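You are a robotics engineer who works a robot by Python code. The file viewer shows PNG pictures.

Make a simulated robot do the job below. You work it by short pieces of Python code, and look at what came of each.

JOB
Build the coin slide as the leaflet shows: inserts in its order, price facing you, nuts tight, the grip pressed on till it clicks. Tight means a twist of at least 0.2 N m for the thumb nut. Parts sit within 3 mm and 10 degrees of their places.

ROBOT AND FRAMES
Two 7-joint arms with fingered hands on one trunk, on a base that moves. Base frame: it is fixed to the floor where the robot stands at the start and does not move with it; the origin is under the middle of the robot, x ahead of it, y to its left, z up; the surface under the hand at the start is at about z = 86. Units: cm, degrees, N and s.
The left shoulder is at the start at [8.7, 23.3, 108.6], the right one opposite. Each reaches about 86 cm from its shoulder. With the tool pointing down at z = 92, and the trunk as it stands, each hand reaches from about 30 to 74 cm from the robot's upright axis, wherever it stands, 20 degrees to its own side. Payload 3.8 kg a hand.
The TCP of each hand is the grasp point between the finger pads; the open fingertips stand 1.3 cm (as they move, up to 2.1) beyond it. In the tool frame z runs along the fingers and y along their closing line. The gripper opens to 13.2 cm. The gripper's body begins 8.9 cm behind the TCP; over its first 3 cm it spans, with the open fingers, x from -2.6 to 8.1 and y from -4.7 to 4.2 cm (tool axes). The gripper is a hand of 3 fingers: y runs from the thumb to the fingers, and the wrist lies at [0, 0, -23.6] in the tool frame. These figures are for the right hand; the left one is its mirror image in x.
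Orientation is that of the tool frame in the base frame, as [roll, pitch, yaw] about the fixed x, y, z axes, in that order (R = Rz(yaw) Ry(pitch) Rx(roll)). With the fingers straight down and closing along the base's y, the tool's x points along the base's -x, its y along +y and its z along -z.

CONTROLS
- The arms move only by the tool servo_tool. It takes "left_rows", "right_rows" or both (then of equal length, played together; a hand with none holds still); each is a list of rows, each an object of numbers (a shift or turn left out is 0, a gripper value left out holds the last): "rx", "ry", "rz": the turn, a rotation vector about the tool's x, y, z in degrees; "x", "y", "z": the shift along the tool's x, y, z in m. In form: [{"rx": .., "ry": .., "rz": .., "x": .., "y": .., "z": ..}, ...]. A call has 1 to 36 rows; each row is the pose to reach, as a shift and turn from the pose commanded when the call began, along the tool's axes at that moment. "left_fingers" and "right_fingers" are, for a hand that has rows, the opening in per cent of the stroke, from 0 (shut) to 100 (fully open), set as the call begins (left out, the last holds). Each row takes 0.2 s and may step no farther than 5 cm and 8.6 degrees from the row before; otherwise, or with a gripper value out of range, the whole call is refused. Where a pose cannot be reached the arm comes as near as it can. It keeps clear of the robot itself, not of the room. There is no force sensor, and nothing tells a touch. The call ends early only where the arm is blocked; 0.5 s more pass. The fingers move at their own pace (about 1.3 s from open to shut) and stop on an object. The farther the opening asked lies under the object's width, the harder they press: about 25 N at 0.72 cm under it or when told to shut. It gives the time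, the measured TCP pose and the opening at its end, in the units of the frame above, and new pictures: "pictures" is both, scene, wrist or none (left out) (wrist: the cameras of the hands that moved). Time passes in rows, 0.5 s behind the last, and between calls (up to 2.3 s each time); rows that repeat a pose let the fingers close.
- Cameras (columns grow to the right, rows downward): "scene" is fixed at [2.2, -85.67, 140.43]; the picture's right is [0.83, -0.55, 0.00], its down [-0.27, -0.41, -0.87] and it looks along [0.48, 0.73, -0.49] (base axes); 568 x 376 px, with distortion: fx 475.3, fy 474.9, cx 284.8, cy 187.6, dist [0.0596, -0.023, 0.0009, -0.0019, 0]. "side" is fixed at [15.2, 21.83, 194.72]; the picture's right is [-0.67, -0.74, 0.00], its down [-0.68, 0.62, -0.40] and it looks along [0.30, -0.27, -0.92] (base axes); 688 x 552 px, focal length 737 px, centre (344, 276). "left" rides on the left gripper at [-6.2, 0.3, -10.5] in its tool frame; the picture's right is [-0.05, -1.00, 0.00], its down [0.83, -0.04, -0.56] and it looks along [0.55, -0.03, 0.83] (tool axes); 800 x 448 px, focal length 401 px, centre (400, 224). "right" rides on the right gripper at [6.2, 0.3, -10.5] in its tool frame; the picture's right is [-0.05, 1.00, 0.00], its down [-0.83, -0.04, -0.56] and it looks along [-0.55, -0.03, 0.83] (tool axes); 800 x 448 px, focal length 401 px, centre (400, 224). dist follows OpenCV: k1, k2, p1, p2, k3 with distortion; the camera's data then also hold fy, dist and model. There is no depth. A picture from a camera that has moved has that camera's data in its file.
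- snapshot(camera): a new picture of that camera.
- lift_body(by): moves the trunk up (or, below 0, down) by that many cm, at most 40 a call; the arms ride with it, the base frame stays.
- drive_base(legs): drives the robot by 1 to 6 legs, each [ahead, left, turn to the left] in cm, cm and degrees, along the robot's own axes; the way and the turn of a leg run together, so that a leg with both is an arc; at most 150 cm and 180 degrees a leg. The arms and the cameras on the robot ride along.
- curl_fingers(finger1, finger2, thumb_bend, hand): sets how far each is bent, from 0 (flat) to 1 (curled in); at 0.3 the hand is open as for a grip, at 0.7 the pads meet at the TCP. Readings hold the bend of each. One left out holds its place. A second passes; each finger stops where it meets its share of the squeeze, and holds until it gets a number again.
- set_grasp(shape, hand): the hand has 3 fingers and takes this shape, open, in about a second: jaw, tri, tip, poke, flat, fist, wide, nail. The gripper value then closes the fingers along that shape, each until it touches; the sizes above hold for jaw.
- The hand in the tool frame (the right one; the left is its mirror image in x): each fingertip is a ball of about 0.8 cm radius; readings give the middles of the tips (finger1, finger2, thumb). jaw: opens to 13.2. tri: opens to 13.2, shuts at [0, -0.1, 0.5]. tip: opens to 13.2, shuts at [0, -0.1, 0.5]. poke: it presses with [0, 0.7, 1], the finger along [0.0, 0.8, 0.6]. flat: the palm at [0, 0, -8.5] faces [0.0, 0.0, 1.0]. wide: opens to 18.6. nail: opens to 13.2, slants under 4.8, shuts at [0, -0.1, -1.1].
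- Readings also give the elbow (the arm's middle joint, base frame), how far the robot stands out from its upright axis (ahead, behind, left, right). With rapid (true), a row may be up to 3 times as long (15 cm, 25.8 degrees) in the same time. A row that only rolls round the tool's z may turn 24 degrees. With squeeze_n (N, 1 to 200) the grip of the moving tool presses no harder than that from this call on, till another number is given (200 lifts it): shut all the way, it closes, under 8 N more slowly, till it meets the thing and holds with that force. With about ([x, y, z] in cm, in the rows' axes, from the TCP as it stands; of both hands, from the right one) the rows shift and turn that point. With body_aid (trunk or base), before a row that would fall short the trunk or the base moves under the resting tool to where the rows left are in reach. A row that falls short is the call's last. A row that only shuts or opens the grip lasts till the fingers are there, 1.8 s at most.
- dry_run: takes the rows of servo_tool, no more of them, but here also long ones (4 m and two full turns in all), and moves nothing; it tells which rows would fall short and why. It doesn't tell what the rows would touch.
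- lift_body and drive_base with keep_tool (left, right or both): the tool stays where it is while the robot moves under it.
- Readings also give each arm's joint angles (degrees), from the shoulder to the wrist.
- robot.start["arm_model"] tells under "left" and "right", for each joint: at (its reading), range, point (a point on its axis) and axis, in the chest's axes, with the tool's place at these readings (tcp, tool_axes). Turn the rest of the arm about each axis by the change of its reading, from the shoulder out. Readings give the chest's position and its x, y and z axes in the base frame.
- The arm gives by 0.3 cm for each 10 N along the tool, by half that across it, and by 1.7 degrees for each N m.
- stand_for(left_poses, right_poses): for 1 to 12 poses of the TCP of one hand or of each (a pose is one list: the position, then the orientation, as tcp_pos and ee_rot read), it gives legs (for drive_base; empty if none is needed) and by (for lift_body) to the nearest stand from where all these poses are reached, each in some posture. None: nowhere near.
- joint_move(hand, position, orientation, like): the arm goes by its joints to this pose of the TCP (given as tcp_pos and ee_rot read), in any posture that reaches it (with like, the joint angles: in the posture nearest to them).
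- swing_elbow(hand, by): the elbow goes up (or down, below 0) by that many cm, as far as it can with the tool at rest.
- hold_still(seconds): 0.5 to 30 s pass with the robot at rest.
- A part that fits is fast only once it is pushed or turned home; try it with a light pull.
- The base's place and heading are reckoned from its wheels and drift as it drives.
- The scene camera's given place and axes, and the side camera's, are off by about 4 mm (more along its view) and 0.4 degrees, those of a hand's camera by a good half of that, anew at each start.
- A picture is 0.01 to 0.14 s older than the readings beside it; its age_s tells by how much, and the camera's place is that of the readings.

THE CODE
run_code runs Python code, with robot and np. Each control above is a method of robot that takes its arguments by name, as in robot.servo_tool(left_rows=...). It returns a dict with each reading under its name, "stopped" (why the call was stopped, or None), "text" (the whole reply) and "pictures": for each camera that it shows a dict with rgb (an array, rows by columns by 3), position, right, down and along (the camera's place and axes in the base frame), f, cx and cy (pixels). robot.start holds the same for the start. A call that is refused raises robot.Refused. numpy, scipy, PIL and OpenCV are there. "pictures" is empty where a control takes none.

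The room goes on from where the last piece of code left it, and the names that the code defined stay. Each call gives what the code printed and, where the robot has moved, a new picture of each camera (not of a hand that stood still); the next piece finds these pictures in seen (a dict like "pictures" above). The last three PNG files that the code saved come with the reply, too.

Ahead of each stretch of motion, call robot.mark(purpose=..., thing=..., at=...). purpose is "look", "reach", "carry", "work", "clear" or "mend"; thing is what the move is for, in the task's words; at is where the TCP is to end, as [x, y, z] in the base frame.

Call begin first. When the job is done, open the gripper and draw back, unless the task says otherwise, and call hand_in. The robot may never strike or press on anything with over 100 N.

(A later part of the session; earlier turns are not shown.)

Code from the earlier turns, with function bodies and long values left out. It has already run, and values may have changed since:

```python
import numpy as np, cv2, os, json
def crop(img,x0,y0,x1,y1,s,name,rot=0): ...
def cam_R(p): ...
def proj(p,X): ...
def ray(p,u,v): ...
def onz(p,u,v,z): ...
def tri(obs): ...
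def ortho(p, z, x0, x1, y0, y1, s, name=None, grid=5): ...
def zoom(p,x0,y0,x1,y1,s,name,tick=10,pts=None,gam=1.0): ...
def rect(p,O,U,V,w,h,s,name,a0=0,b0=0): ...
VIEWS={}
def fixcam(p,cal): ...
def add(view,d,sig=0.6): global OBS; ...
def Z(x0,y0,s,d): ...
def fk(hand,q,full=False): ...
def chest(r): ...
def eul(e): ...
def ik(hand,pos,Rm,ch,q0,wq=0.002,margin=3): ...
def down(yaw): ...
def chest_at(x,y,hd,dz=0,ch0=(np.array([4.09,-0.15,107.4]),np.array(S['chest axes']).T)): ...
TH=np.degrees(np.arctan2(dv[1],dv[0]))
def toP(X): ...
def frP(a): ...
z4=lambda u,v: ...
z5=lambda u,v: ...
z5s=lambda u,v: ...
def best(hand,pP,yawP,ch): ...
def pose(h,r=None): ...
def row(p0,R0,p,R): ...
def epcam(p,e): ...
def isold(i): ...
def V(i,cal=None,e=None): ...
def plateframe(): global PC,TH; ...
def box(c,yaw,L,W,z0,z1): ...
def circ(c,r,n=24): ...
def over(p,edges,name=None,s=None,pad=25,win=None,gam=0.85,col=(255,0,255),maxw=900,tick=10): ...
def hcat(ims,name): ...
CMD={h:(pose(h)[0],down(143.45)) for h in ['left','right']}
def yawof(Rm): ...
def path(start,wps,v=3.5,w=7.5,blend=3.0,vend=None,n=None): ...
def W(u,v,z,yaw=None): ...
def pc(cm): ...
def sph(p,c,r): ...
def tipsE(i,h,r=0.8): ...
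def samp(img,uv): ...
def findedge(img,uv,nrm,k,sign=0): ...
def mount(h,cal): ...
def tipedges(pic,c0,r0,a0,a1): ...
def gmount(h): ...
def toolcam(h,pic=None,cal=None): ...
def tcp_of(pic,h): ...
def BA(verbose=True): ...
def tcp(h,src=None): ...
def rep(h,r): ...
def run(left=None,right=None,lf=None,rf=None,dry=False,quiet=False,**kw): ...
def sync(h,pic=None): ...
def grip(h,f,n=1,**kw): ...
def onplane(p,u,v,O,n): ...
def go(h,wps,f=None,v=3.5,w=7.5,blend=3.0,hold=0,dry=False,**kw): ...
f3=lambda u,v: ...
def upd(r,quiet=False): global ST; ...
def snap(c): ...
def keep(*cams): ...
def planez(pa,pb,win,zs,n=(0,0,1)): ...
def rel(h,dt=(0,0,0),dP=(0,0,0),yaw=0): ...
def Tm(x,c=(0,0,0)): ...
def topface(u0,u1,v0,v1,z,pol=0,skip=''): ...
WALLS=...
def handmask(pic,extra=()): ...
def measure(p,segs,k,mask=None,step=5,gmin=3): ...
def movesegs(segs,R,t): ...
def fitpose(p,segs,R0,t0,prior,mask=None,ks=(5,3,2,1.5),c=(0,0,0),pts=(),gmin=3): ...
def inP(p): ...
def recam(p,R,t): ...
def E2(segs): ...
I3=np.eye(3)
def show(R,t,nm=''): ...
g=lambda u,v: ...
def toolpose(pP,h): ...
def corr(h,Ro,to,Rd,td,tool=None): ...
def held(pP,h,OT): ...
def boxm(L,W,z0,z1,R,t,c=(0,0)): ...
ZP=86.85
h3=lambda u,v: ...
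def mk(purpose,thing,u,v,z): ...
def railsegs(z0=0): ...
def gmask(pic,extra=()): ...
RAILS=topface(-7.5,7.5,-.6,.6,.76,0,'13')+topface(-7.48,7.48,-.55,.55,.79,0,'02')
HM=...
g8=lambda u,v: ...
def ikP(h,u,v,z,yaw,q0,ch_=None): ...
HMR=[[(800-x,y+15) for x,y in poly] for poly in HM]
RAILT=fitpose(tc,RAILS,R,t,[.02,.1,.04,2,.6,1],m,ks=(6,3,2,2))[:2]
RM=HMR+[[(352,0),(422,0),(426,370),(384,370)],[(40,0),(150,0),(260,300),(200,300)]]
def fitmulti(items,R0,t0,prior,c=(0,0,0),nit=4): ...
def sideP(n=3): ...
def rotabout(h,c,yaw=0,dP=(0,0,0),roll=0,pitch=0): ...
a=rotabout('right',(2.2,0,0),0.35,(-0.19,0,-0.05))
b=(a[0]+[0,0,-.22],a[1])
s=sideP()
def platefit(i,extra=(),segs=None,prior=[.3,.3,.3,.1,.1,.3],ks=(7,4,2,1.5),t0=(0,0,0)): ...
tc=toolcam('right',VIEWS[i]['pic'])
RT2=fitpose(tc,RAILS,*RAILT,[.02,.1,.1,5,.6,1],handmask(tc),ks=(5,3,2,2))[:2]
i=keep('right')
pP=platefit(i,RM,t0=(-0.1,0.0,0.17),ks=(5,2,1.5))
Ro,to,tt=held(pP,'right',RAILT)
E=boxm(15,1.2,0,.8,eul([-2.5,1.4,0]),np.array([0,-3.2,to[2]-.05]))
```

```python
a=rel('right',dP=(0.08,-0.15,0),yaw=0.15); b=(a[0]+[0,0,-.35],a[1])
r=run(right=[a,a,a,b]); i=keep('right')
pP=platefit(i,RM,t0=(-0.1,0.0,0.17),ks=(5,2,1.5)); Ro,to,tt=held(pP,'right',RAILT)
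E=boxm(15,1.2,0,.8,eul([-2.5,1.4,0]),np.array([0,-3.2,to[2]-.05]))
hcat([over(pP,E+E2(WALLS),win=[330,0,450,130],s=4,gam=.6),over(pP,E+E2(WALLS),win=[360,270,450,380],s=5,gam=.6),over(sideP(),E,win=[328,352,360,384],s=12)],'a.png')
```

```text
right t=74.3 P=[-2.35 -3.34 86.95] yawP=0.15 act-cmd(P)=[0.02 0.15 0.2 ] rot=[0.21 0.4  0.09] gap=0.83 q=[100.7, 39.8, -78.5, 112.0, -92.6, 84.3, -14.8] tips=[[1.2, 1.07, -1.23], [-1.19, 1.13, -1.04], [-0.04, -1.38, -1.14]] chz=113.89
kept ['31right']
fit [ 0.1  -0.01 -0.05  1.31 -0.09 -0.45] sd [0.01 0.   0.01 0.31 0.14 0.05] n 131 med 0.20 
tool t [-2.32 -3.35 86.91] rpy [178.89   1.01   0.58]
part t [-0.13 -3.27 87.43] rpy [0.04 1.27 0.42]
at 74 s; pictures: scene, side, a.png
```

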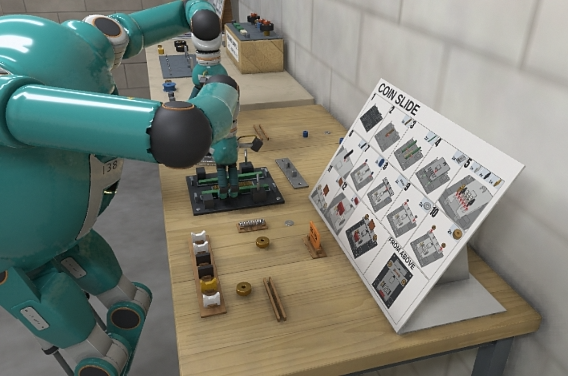

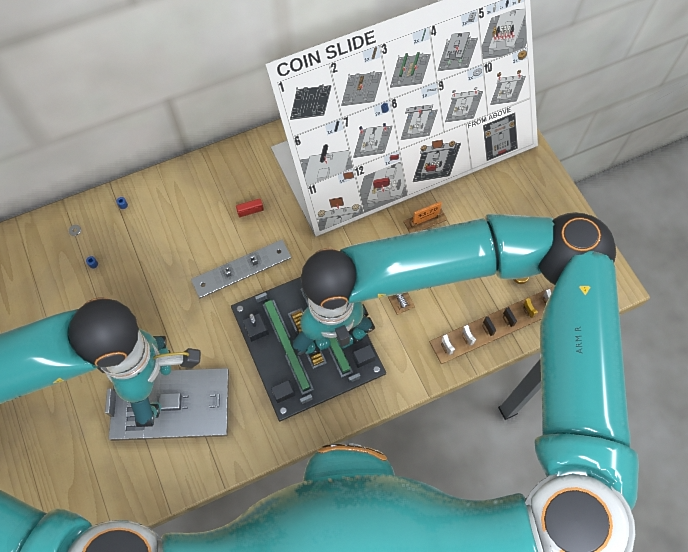

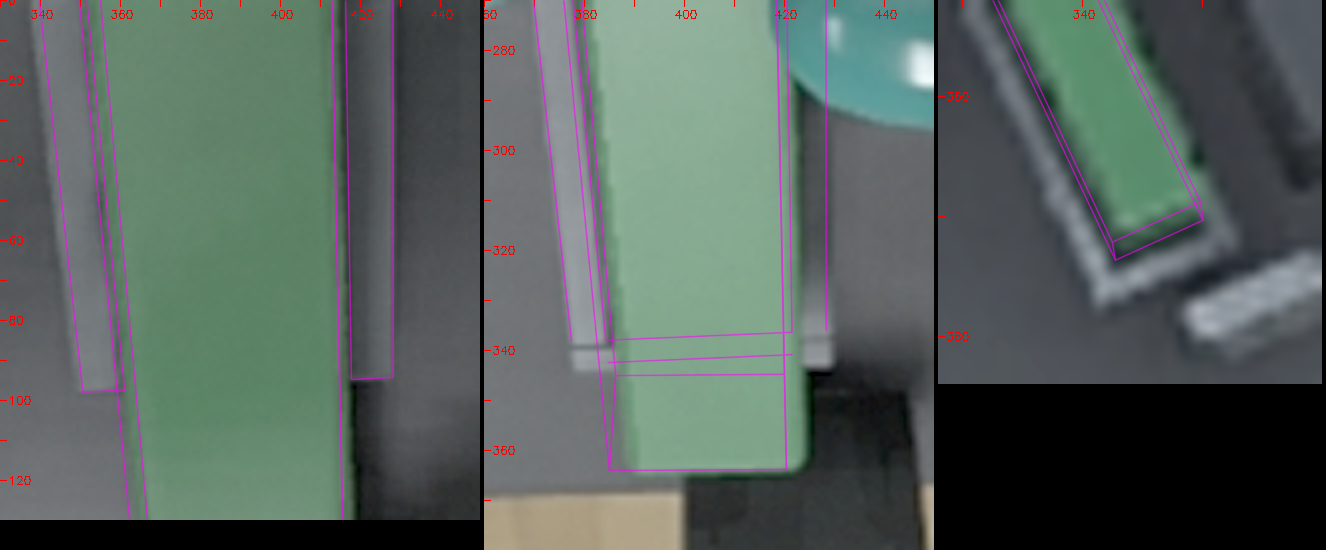

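```python
a=rel('right',dP=(-0.02,0.07,0.03),yaw=-0.3)
r=run(right=[a]); i=keep('right')
pP=platefit(i,RM,t0=(-0.05,0.0,0.12),ks=(5,2,1.5)); Ro,to,tt=held(pP,'right',RAILT)
mk('clear','right green rail',-2.1,-3.2,90)
r=grip('right',pc(1.9),n=2)
r=go('right',[W(-2.0,-3.0,90,0)],v=1.5); i=keep('right')
pP=platefit(i,RM,t0=(-0.05,0.0,0.1),ks=(5,2,1.5))
E=boxm(15,1.2,0,.8,I3,np.array([0,-3.2,ZP]))+boxm(15,1.2,0,.8,I3,np.array([0,3.2,ZP]))
hcat([over(pP,E,win=[120,0,450,340],s=2.5,gam=.6),over(sideP(),E,win=[294,352,360,400],s=8)],'a.png')
```

```text
right t=74.7 P=[-2.34 -3.28 87.01] yawP=0.10 act-cmd(P)=[0.06 0.14 0.23] rot=[ 0.23  0.33 -0.16] gap=0.83 q=[100.6, 39.8, -78.4, 112.0, -92.6, 84.3, -14.8] tips=[[1.2, 1.07, -1.23], [-1.19, 1.13, -1.04], [-0.04, -1.38, -1.14]] chz=113.88
kept ['32right']
fit [ 0.08  0.03  0.08  0.75 -0.04 -0.45] sd [0.01 0.   0.01 0.27 0.09 0.05] n 129 med 0.19 
tool t [-2.34 -3.33 86.85] rpy [179.48   1.03   0.53]
part t [-0.15 -3.25 87.37] rpy [0.63 1.29 0.37]
right t=76.1 P=[-2.34 -3.5  86.85] yawP=0.18 act-cmd(P)=[ 0.05 -0.08  0.07] rot=[ 0.14  0.27 -0.24] gap=1.81 q=[100.6, 39.9, -78.5, 112.0, -92.6, 84.3, -14.9] tips=[[1.22, 1.58, -1.07], [-1.24, 1.71, -1.14], [0.02, -1.81, -1.4]] chz=113.88
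right t=77.5 P=[-1.86 -2.97 90.03] yawP=359.76 act-cmd(P)=[0.14 0.03 0.03] rot=[-0.17 -0.16  0.24] gap=1.93 q=[103.6, 40.0, -76.2, 112.1, -89.7, 86.6, -13.9] tips=[[1.2, 1.61, -1.09], [-1.24, 1.71, -1.14], [0.0, -1.91, -1.1]] chz=113.88
kept ['33right']
fit [ 0.11 -0.04  0.02 -0.02 -0.02 -0.18] sd [0.01 0.   0.01 0.1  0.09 0.04] n 214 med 0.23
at 78 s; pictures: scene, right, side, a.png
```

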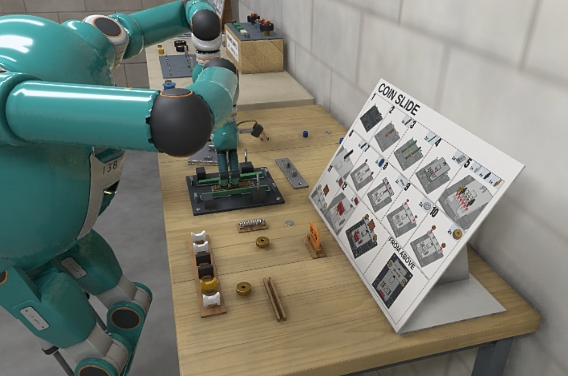

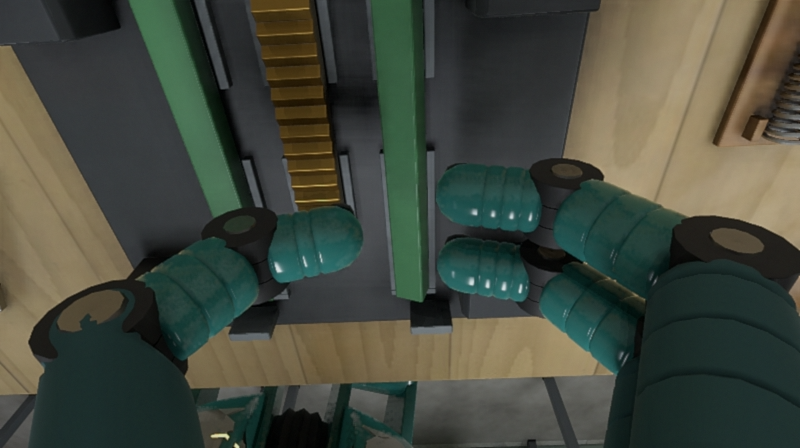

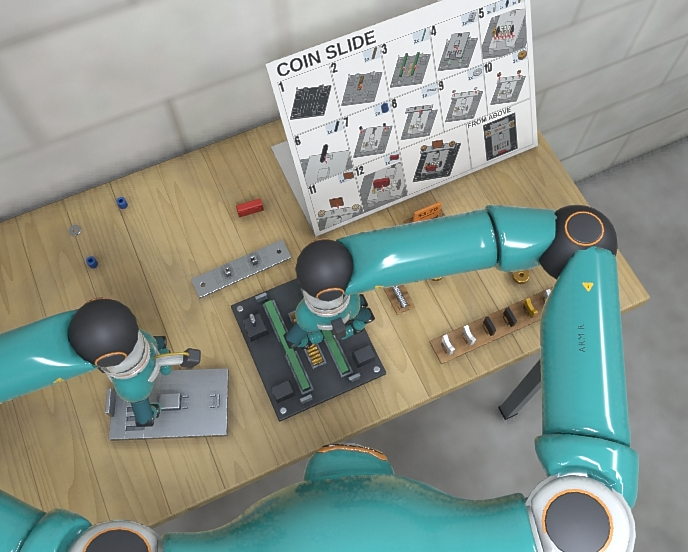

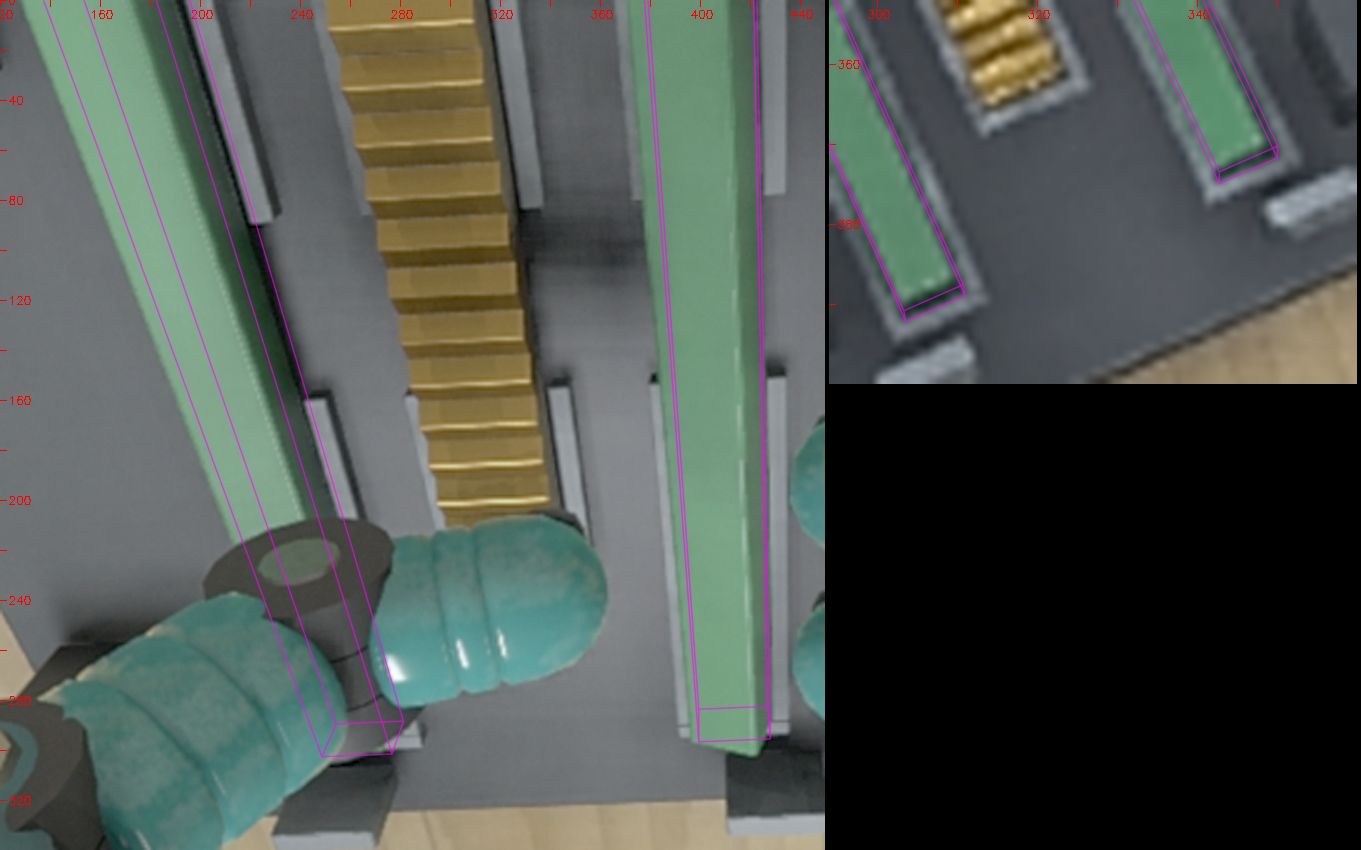

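```python
p22=platefit('22left',HM); p23=platefit('23left',HM); s=sideP()
top=topface(-7.5,7.5,-.6,.6,.76,0,'13')
seg=lambda a,b:(np.array(a,float),np.array(b,float))
side_v=[seg((-7,.56,.79),(7,.56,.79)),seg((-1,-.6,.04),(1,-.6,.04)),seg((-7,-.58,.78),(7,-.58,.78))]
it=[(p22,RAILS,handmask(p22),3,.7),(p23,RAILS,handmask(p23),3,.7),(pP,side_v,handmask(pP,HMR),3,.7),(s,topface(-7.46,7.46,-.56,.56,.8,0,'02'),None,1.5,.3)]
R,t=fitmulti(it,eul([0,-1.1,.2]),np.array([.1,3.24,ZP+.15]),[.5,.3,.3,6,2,1]); show(R,t); print(np.array([R@[a,b,0]+t for a in (7.5,-7.5) for b in (.6,-.6)]))
E=boxm(15,1.2,0,.8,R,t)
hcat([over(pP,E,win=[120,0,270,230],s=3,gam=.6),over(p22,E,win=[360,0,440,330],s=2.5,gam=.6),over(s,E,win=[254,292,284,322],s=12)],'a.png')
```

```text
fit [-0.07  0.01  0.04  0.    0.02  0.04] sd [0.01 0.   0.01 0.09 0.07 0.04] n 444 med 0.30 
fit [-0.15 -0.01 -0.01 -0.01 -0.02  0.04] sd [0.01 0.   0.02 0.1  0.09 0.04] n 382 med 0.25 
fit [ 0.02  0.05 -0.02  5.93  0.7   0.2 ] sd [0.02 0.02 0.03 1.39 0.32 0.05] n [62, 69, 12, 2]
 t [ 0.13  3.29 86.98] rpy [ 5.92 -0.41  0.44]
[[ 7.62  3.94 87.09]
 [ 7.63  2.75 86.97]
 [-7.38  3.83 86.98]
 [-7.37  2.64 86.86]]
at 78 s; pictures: a.png
```

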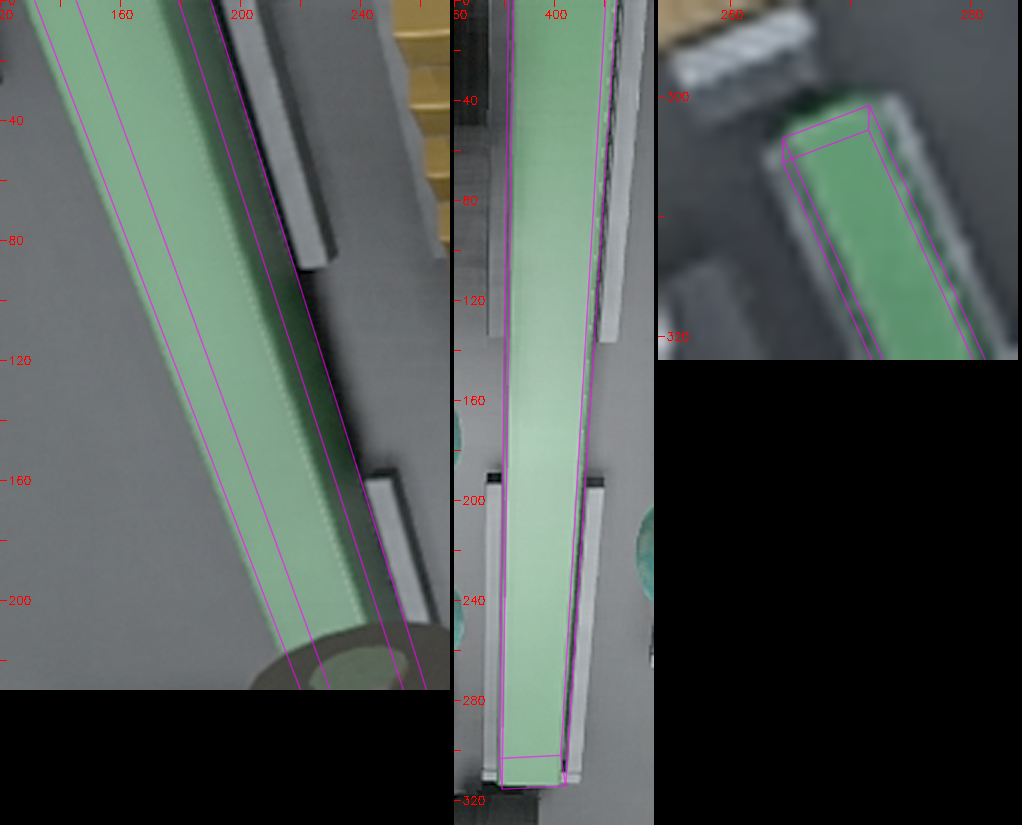

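```python
mk('mend','right green rail',-2.0,-2.7,87.0)
x=path(CMD['right'],[W(-2.0,-3.15,87.0,0)],v=1.2); x+=[x[-1]]+[W(-2.0,v_,87.0,0) for v_ in (-3.0,-2.85,-2.7)]
r=run(right=x); i=keep('right')
pP=platefit(i,RM,t0=(0.05,0.0,0.08),ks=(6,3,1.5)); show(*toolpose(pP,'right'))
E=boxm(15,1.2,0,.8,I3,np.array([0,-3.2,ZP]))
over(pP,E,'a.png',win=[340,0,480,380],s=2.5,gam=.6);
```

```text
right t=79.8 P=[-2.   -2.71 87.01] yawP=359.90 act-cmd(P)=[-0.   -0.01  0.01] rot=[ 0.27 -0.03  0.1 ] gap=1.82 q=[100.9, 38.7, -78.2, 111.6, -93.4, 84.5, -13.8] tips=[[1.2, 1.61, -1.09], [-1.24, 1.71, -1.14], [-0.03, -1.63, -1.26]] chz=113.88
kept ['34right']
fit [-0.11 -0.02 -0.08 -1.62  0.25 -0.21] sd [0.02 0.   0.01 0.22 0.14 0.04] n 184 med 0.35 
 t [-1.93 -2.69 86.92] rpy [-178.11   -0.22    0.11]
a.png win [340, 0, 480, 380] s 2.5
at 80 s; pictures: scene, right, side, a.png
```

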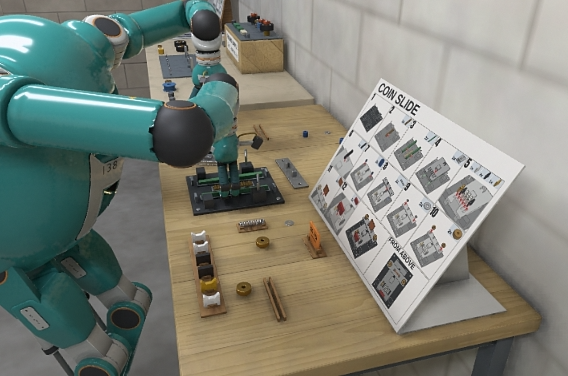

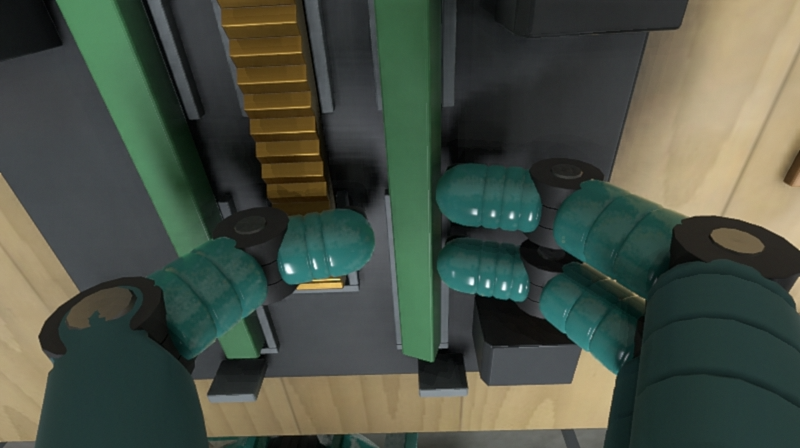

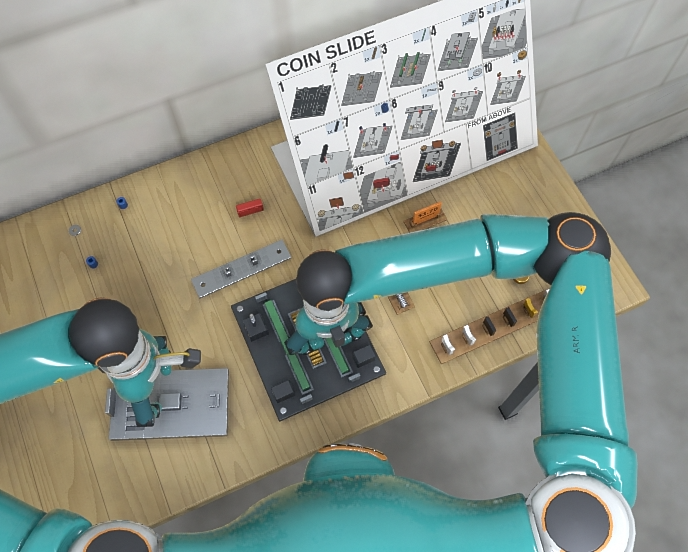

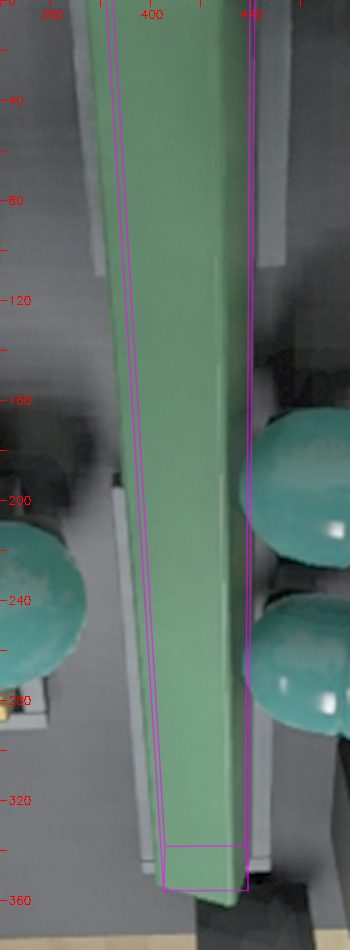

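```python
r=grip('right',pc(1.3),n=2,squeeze_n=4); i=keep('right')
pP=platefit(i,RM,t0=(-0.05,0.0,0.05),ks=(4,3,1.5)); show(*toolpose(pP,'right'))
over(pP,E,'a.png',win=[340,0,480,380],s=2.5,gam=.6);
```

```text
right t=80.9 P=[-1.98 -2.7  86.95] yawP=359.86 act-cmd(P)=[ 0.02  0.   -0.05] rot=[ 0.14 -0.03  0.14] gap=1.54 q=[101.0, 38.6, -78.3, 111.5, -93.5, 84.5, -13.7] tips=[[1.22, 1.5, -1.11], [-1.2, 1.52, -1.12], [-0.01, -1.49, -1.39]] chz=113.88
kept ['35right']
fit [ 0.08 -0.02 -0.   -1.86  0.09 -0.25] sd [0.02 0.   0.01 0.24 0.12 0.04] n 169 med 0.26 
 t [-1.72 -2.68 86.85] rpy [-177.99   -0.07    0.12]
a.png win [340, 0, 480, 380] s 2.5
at 81 s; pictures: scene, right, side, a.png
```

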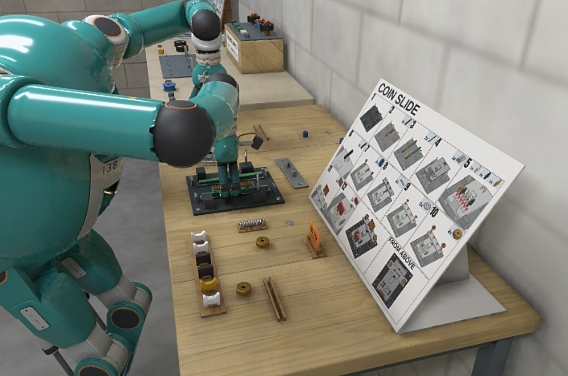

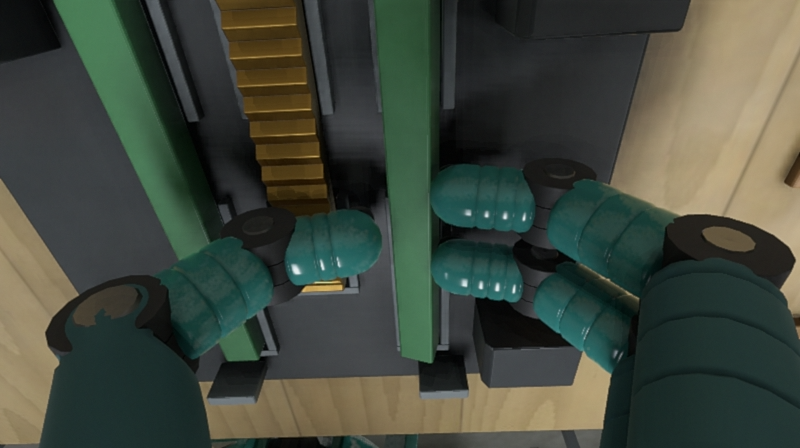

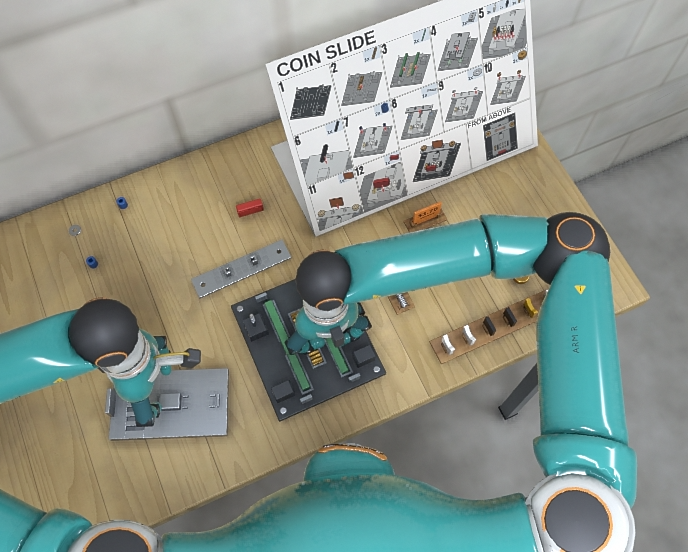

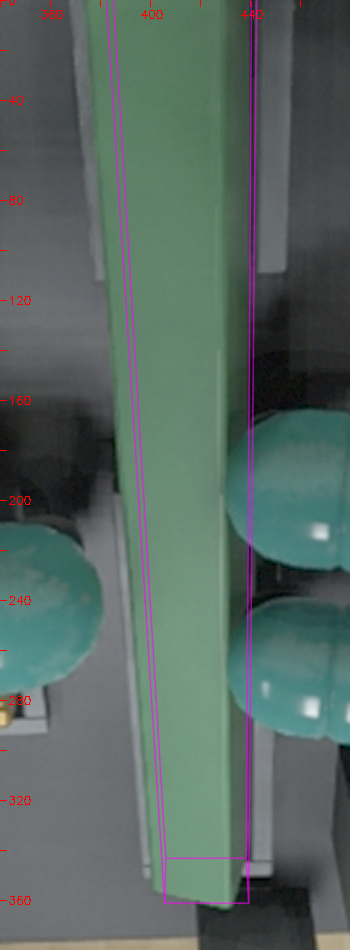

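```python
r=go('right',[rel('right',dP=(0,-0.45,0.1)),W(-1.8,-2.9,89.5,0)],v=0.8,blend=0.2); i=keep('right')
pP=platefit(i,RM,t0=(0.05,0.0,0.05),ks=(6,3,1.5)); show(*toolpose(pP,'right'))
hcat([over(pP,E,win=[340,0,480,380],s=2.5,gam=.6),over(sideP(),E,win=[294,352,360,400],s=8)],'a.png')
```

```text
right t=82.6 P=[-1.87 -2.84 89.54] yawP=359.93 act-cmd(P)=[-0.07  0.06  0.04] rot=[ 0.08 -0.1   0.07] gap=1.31 q=[102.9, 39.7, -76.3, 111.7, -90.5, 86.3, -14.1] tips=[[1.22, 1.5, -1.11], [-1.31, 1.51, -0.95], [0.02, -1.61, -1.2]] chz=113.88
kept ['36right']
fit [-0.04  0.03  0.08 -0.01 -0.01 -0.05] sd [0.03 0.   0.01 0.1  0.1  0.06] n 160 med 0.29 
 t [-1.88 -2.88 89.41] rpy [-179.91    0.11   -0.02]
at 83 s; pictures: scene, right, side, a.png
```

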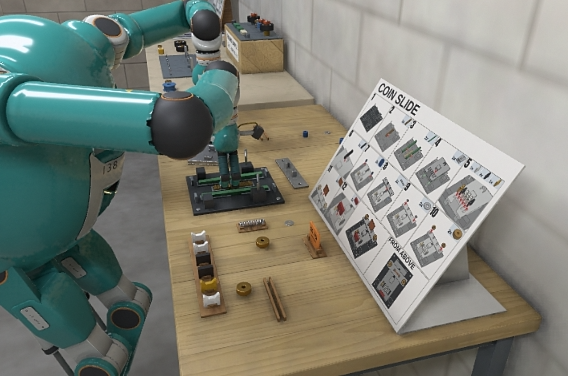

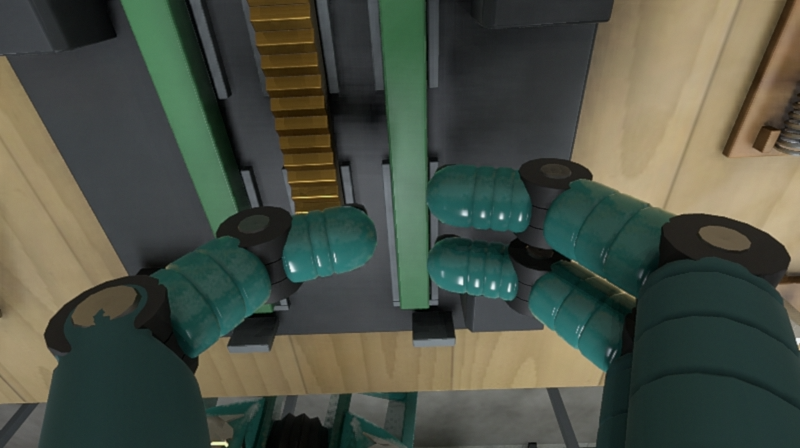

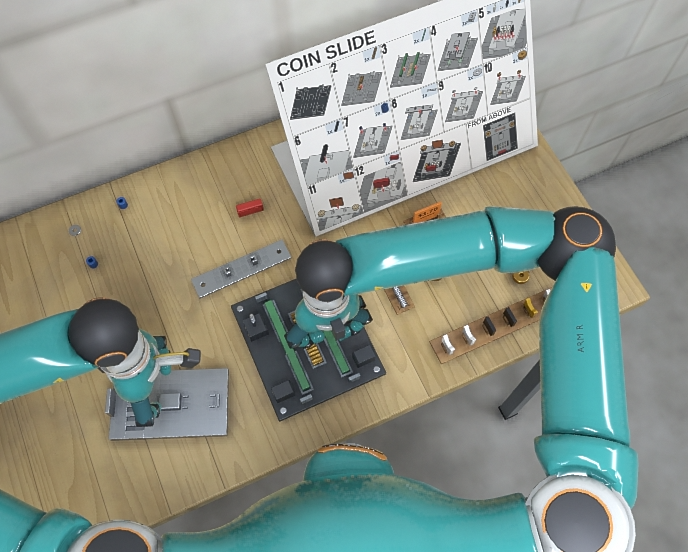

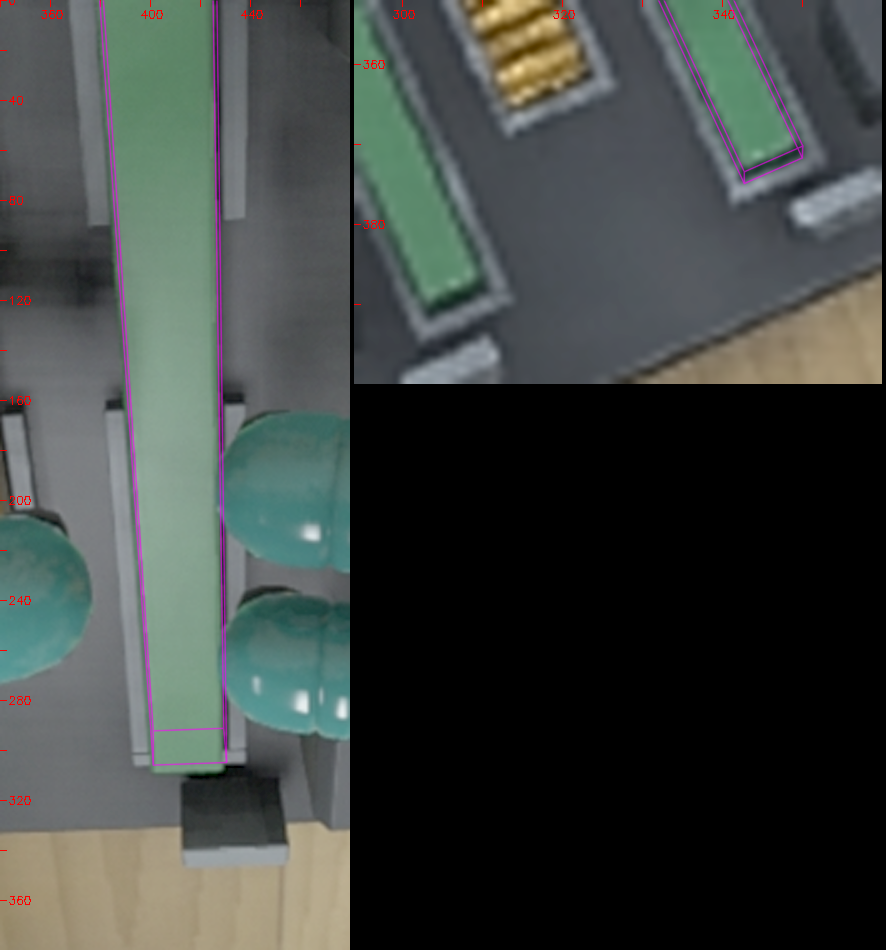

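```python
mk('mend','left green rail',-0.9,3.2,87.4)
r=go('right',[W(-0.6,2.5,90,0),W(-0.4,3.25,89),W(-0.4,3.25,88.0)],f=0,v=1.5,squeeze_n=8,hold=1)
x=[W(-0.4,3.25,z,0) for z in (87.7,87.4,87.35)]+[W(u,3.23,87.35,0) for u in (-0.6,-0.8,-1.0)]
r=run(right=x); i=keep('right')
s=sideP(); E=boxm(15,1.2,0,.8,I3,np.array([0,3.2,ZP]))+boxm(15,1.2,0,.8,I3,np.array([0,-3.2,ZP]))
hcat([over(s,E,win=[294,375,324,405],s=12),over(s,E,win=[296,280,330,330],s=10)],'a.png')
```

```text
right t=84.5 P=[-0.31  3.39 87.93] yawP=359.88 act-cmd(P)=[ 0.09  0.14 -0.07] rot=[-0.06 -0.17  0.12] gap=0.03 q=[105.2, 28.4, -78.5, 102.8, -91.5, 85.0, -11.5] tips=[[1.19, 0.31, -1.27], [-1.17, 0.15, -1.21], [-0.03, -0.6, -1.29]] chz=113.83
right t=86.1 P=[-0.92  3.4  87.52] yawP=359.89 act-cmd(P)=[0.08 0.17 0.17] rot=[ 0.15 -0.05  0.11] gap=0.03 q=[104.7, 28.5, -78.9, 104.1, -92.3, 84.6, -10.4] tips=[[1.21, 0.14, -1.33], [-1.17, 0.15, -1.21], [-0.03, -0.6, -1.29]] chz=113.83
kept ['37right']
at 86 s; pictures: scene, right, side, a.png
```

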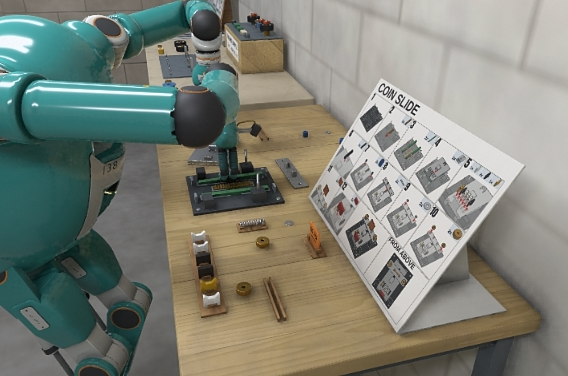

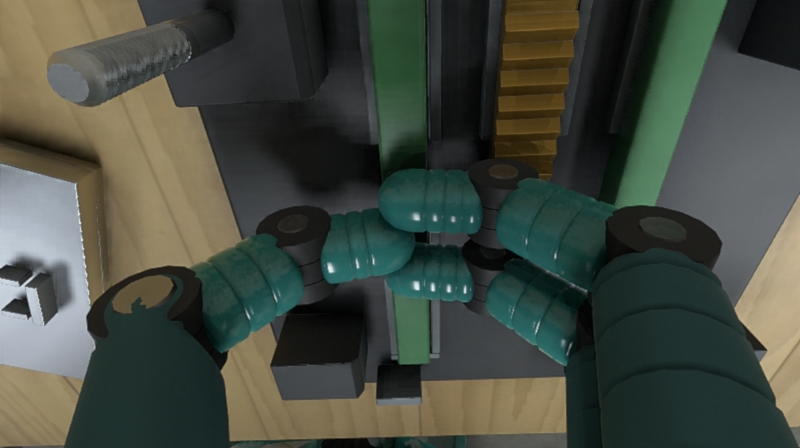

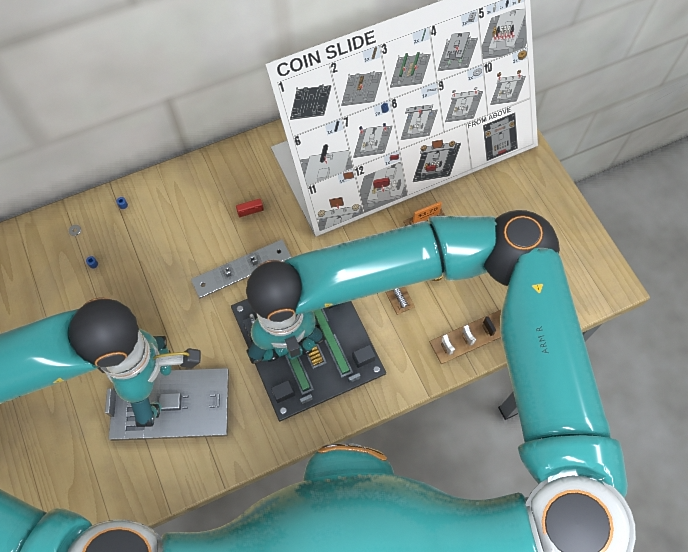

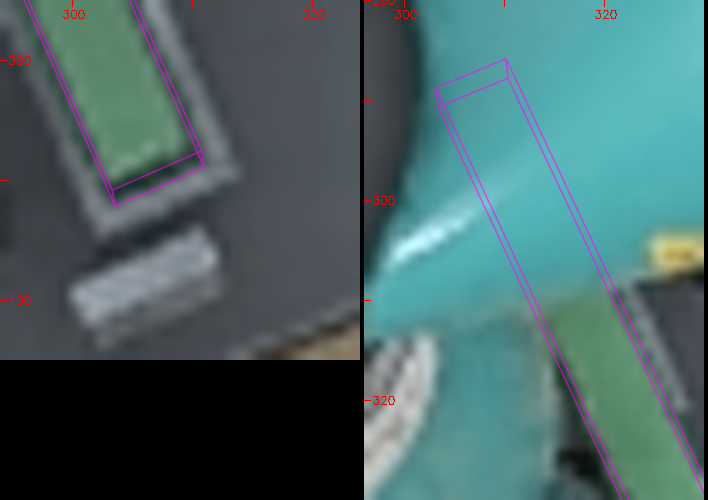

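```python
pP=platefit(i,[[(0,170),(700,170),(800,448),(0,448)],[(365,0),(430,0),(430,170),(375,170)],[(660,0),(730,0),(660,200),(600,200)]],t0=(0.0,0.0,0.08),ks=(6,3,1.5)); show(*toolpose(pP,'right'))
hcat([over(pP,E+E2(WALLS),win=[340,0,740,210],s=2.2,gam=.5),over(pP,E+E2(WALLS),win=[370,290,460,400],s=4,gam=.6)],'a.png')
```

```text
fit [-0.1  -0.01 -0.04 -0.03 -0.01  0.11] sd [0.01 0.01 0.01 0.1  0.1  0.13] n 107 med 0.22 
 t [-0.82  3.41 87.48] rpy [-179.82    0.07   -0.22]
at 86 s; pictures: a.png
```

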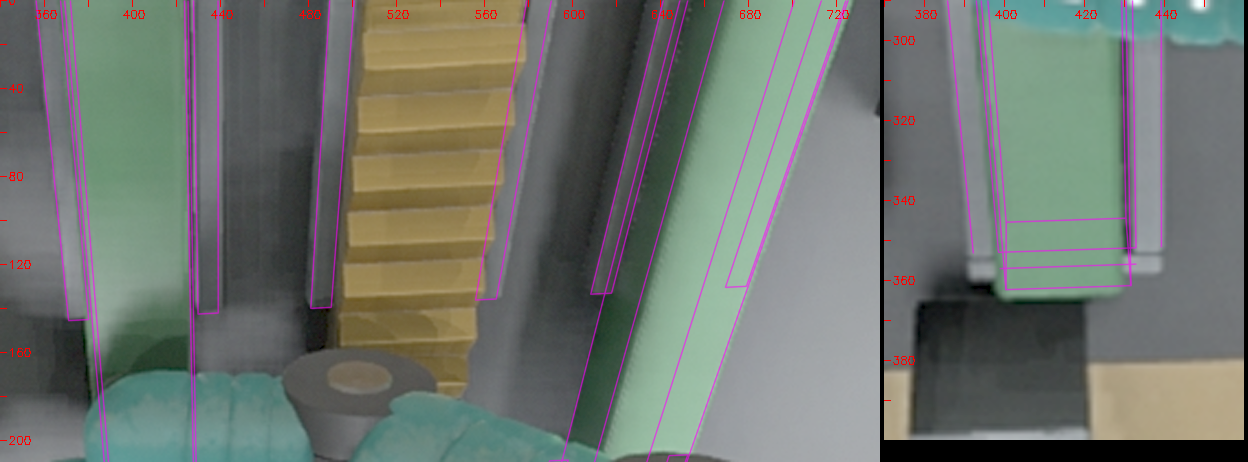

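```python
x=[W(-0.9,3.15,z,0) for z in (87.2,87.05,87.05)]+[W(u,3.15,87.05,0) for u in (-1.1,-1.3,-1.5)]
r=run(right=x); i=keep('right')
s=sideP(); pP=platefit(i,[[(0,170),(700,170),(800,448),(0,448)],[(365,0),(430,0),(430,170),(375,170)],[(660,0),(730,0),(660,200),(600,200)]],t0=(-0.05,0.0,0.0),ks=(6,3,1.5)); show(*toolpose(pP,'right'))
hcat([over(s,E,win=[294,375,324,405],s=12),over(pP,E+E2(WALLS),win=[370,290,460,400],s=4,gam=.6),over(pP,E+E2(WALLS),win=[340,0,460,150],s=3,gam=.6)],'a.png')
```

```text
right t=87.6 P=[-1.22  3.23 87.33] yawP=359.93 act-cmd(P)=[0.28 0.08 0.28] rot=[ 0.22 -0.03  0.07] gap=0.03 q=[104.4, 28.9, -79.0, 105.1, -92.6, 84.5, -9.8] tips=[[1.17, 0.22, -1.14], [-1.17, 0.15, -1.21], [-0.01, -0.47, -1.29]] chz=113.83
kept ['38right']
fit [ 0.09 -0.01  0.05 -0.01 -0.01  0.01] sd [0.01 0.01 0.01 0.09 0.1  0.11] n 132 med 0.19 
 t [-1.26  3.25 87.28] rpy [-179.77    0.04   -0.09]
at 88 s; pictures: scene, right, side, a.png
```

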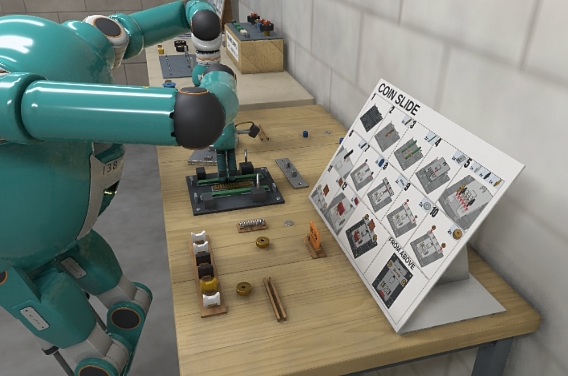

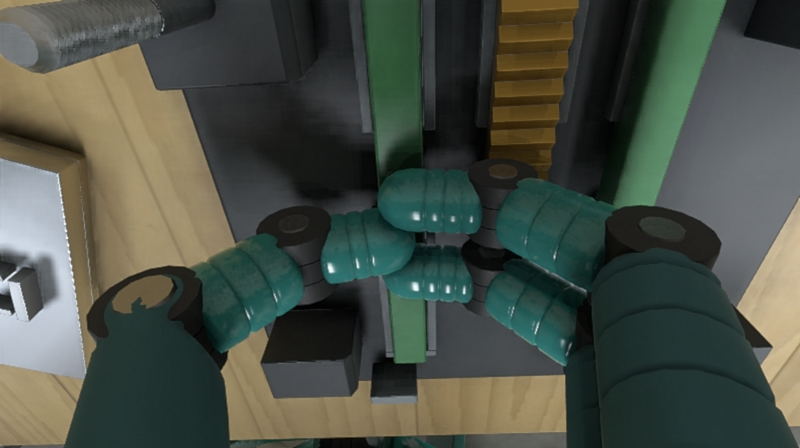

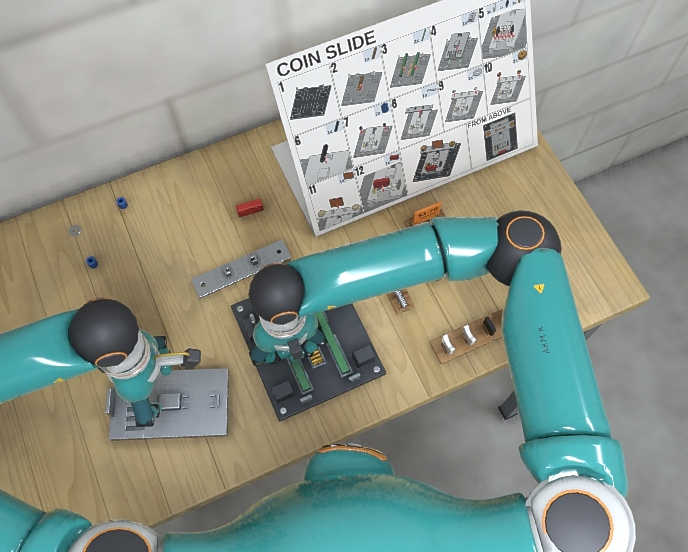

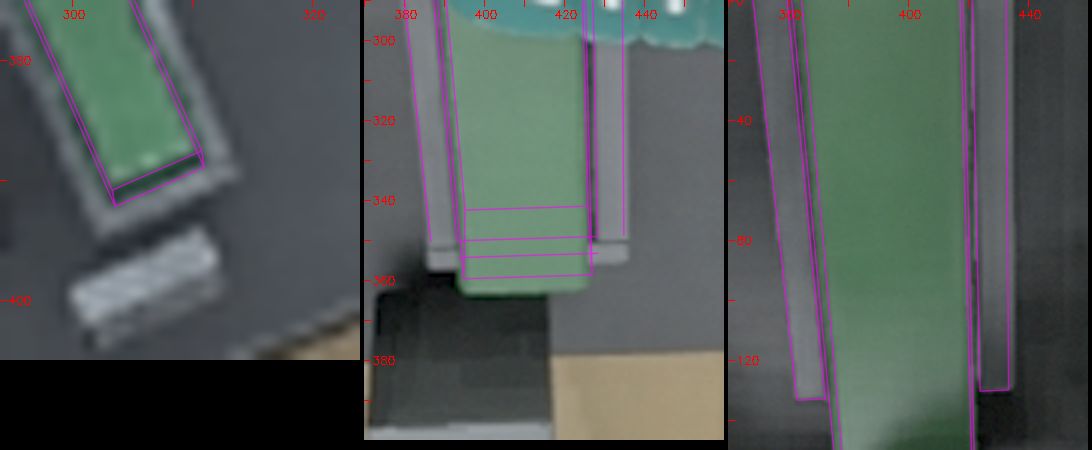

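```python
zoom(VIEWS['24left']['pic'],280,20,540,300,4,'a.png',gam=1.0)
hcat([zoom(VIEWS['23right']['pic'],0,205,340,310,4,None,tick=20,gam=.7)],'b.png')
hcat([zoom(VIEWS['23left']['pic'],0,60,220,210,4,None,tick=20),zoom(VIEWS['24right']['pic'],205,300,315,415,5,None,gam=.8)],'c.png')
```

```text
at 88 s; pictures: a.png, b.png, c.png
```

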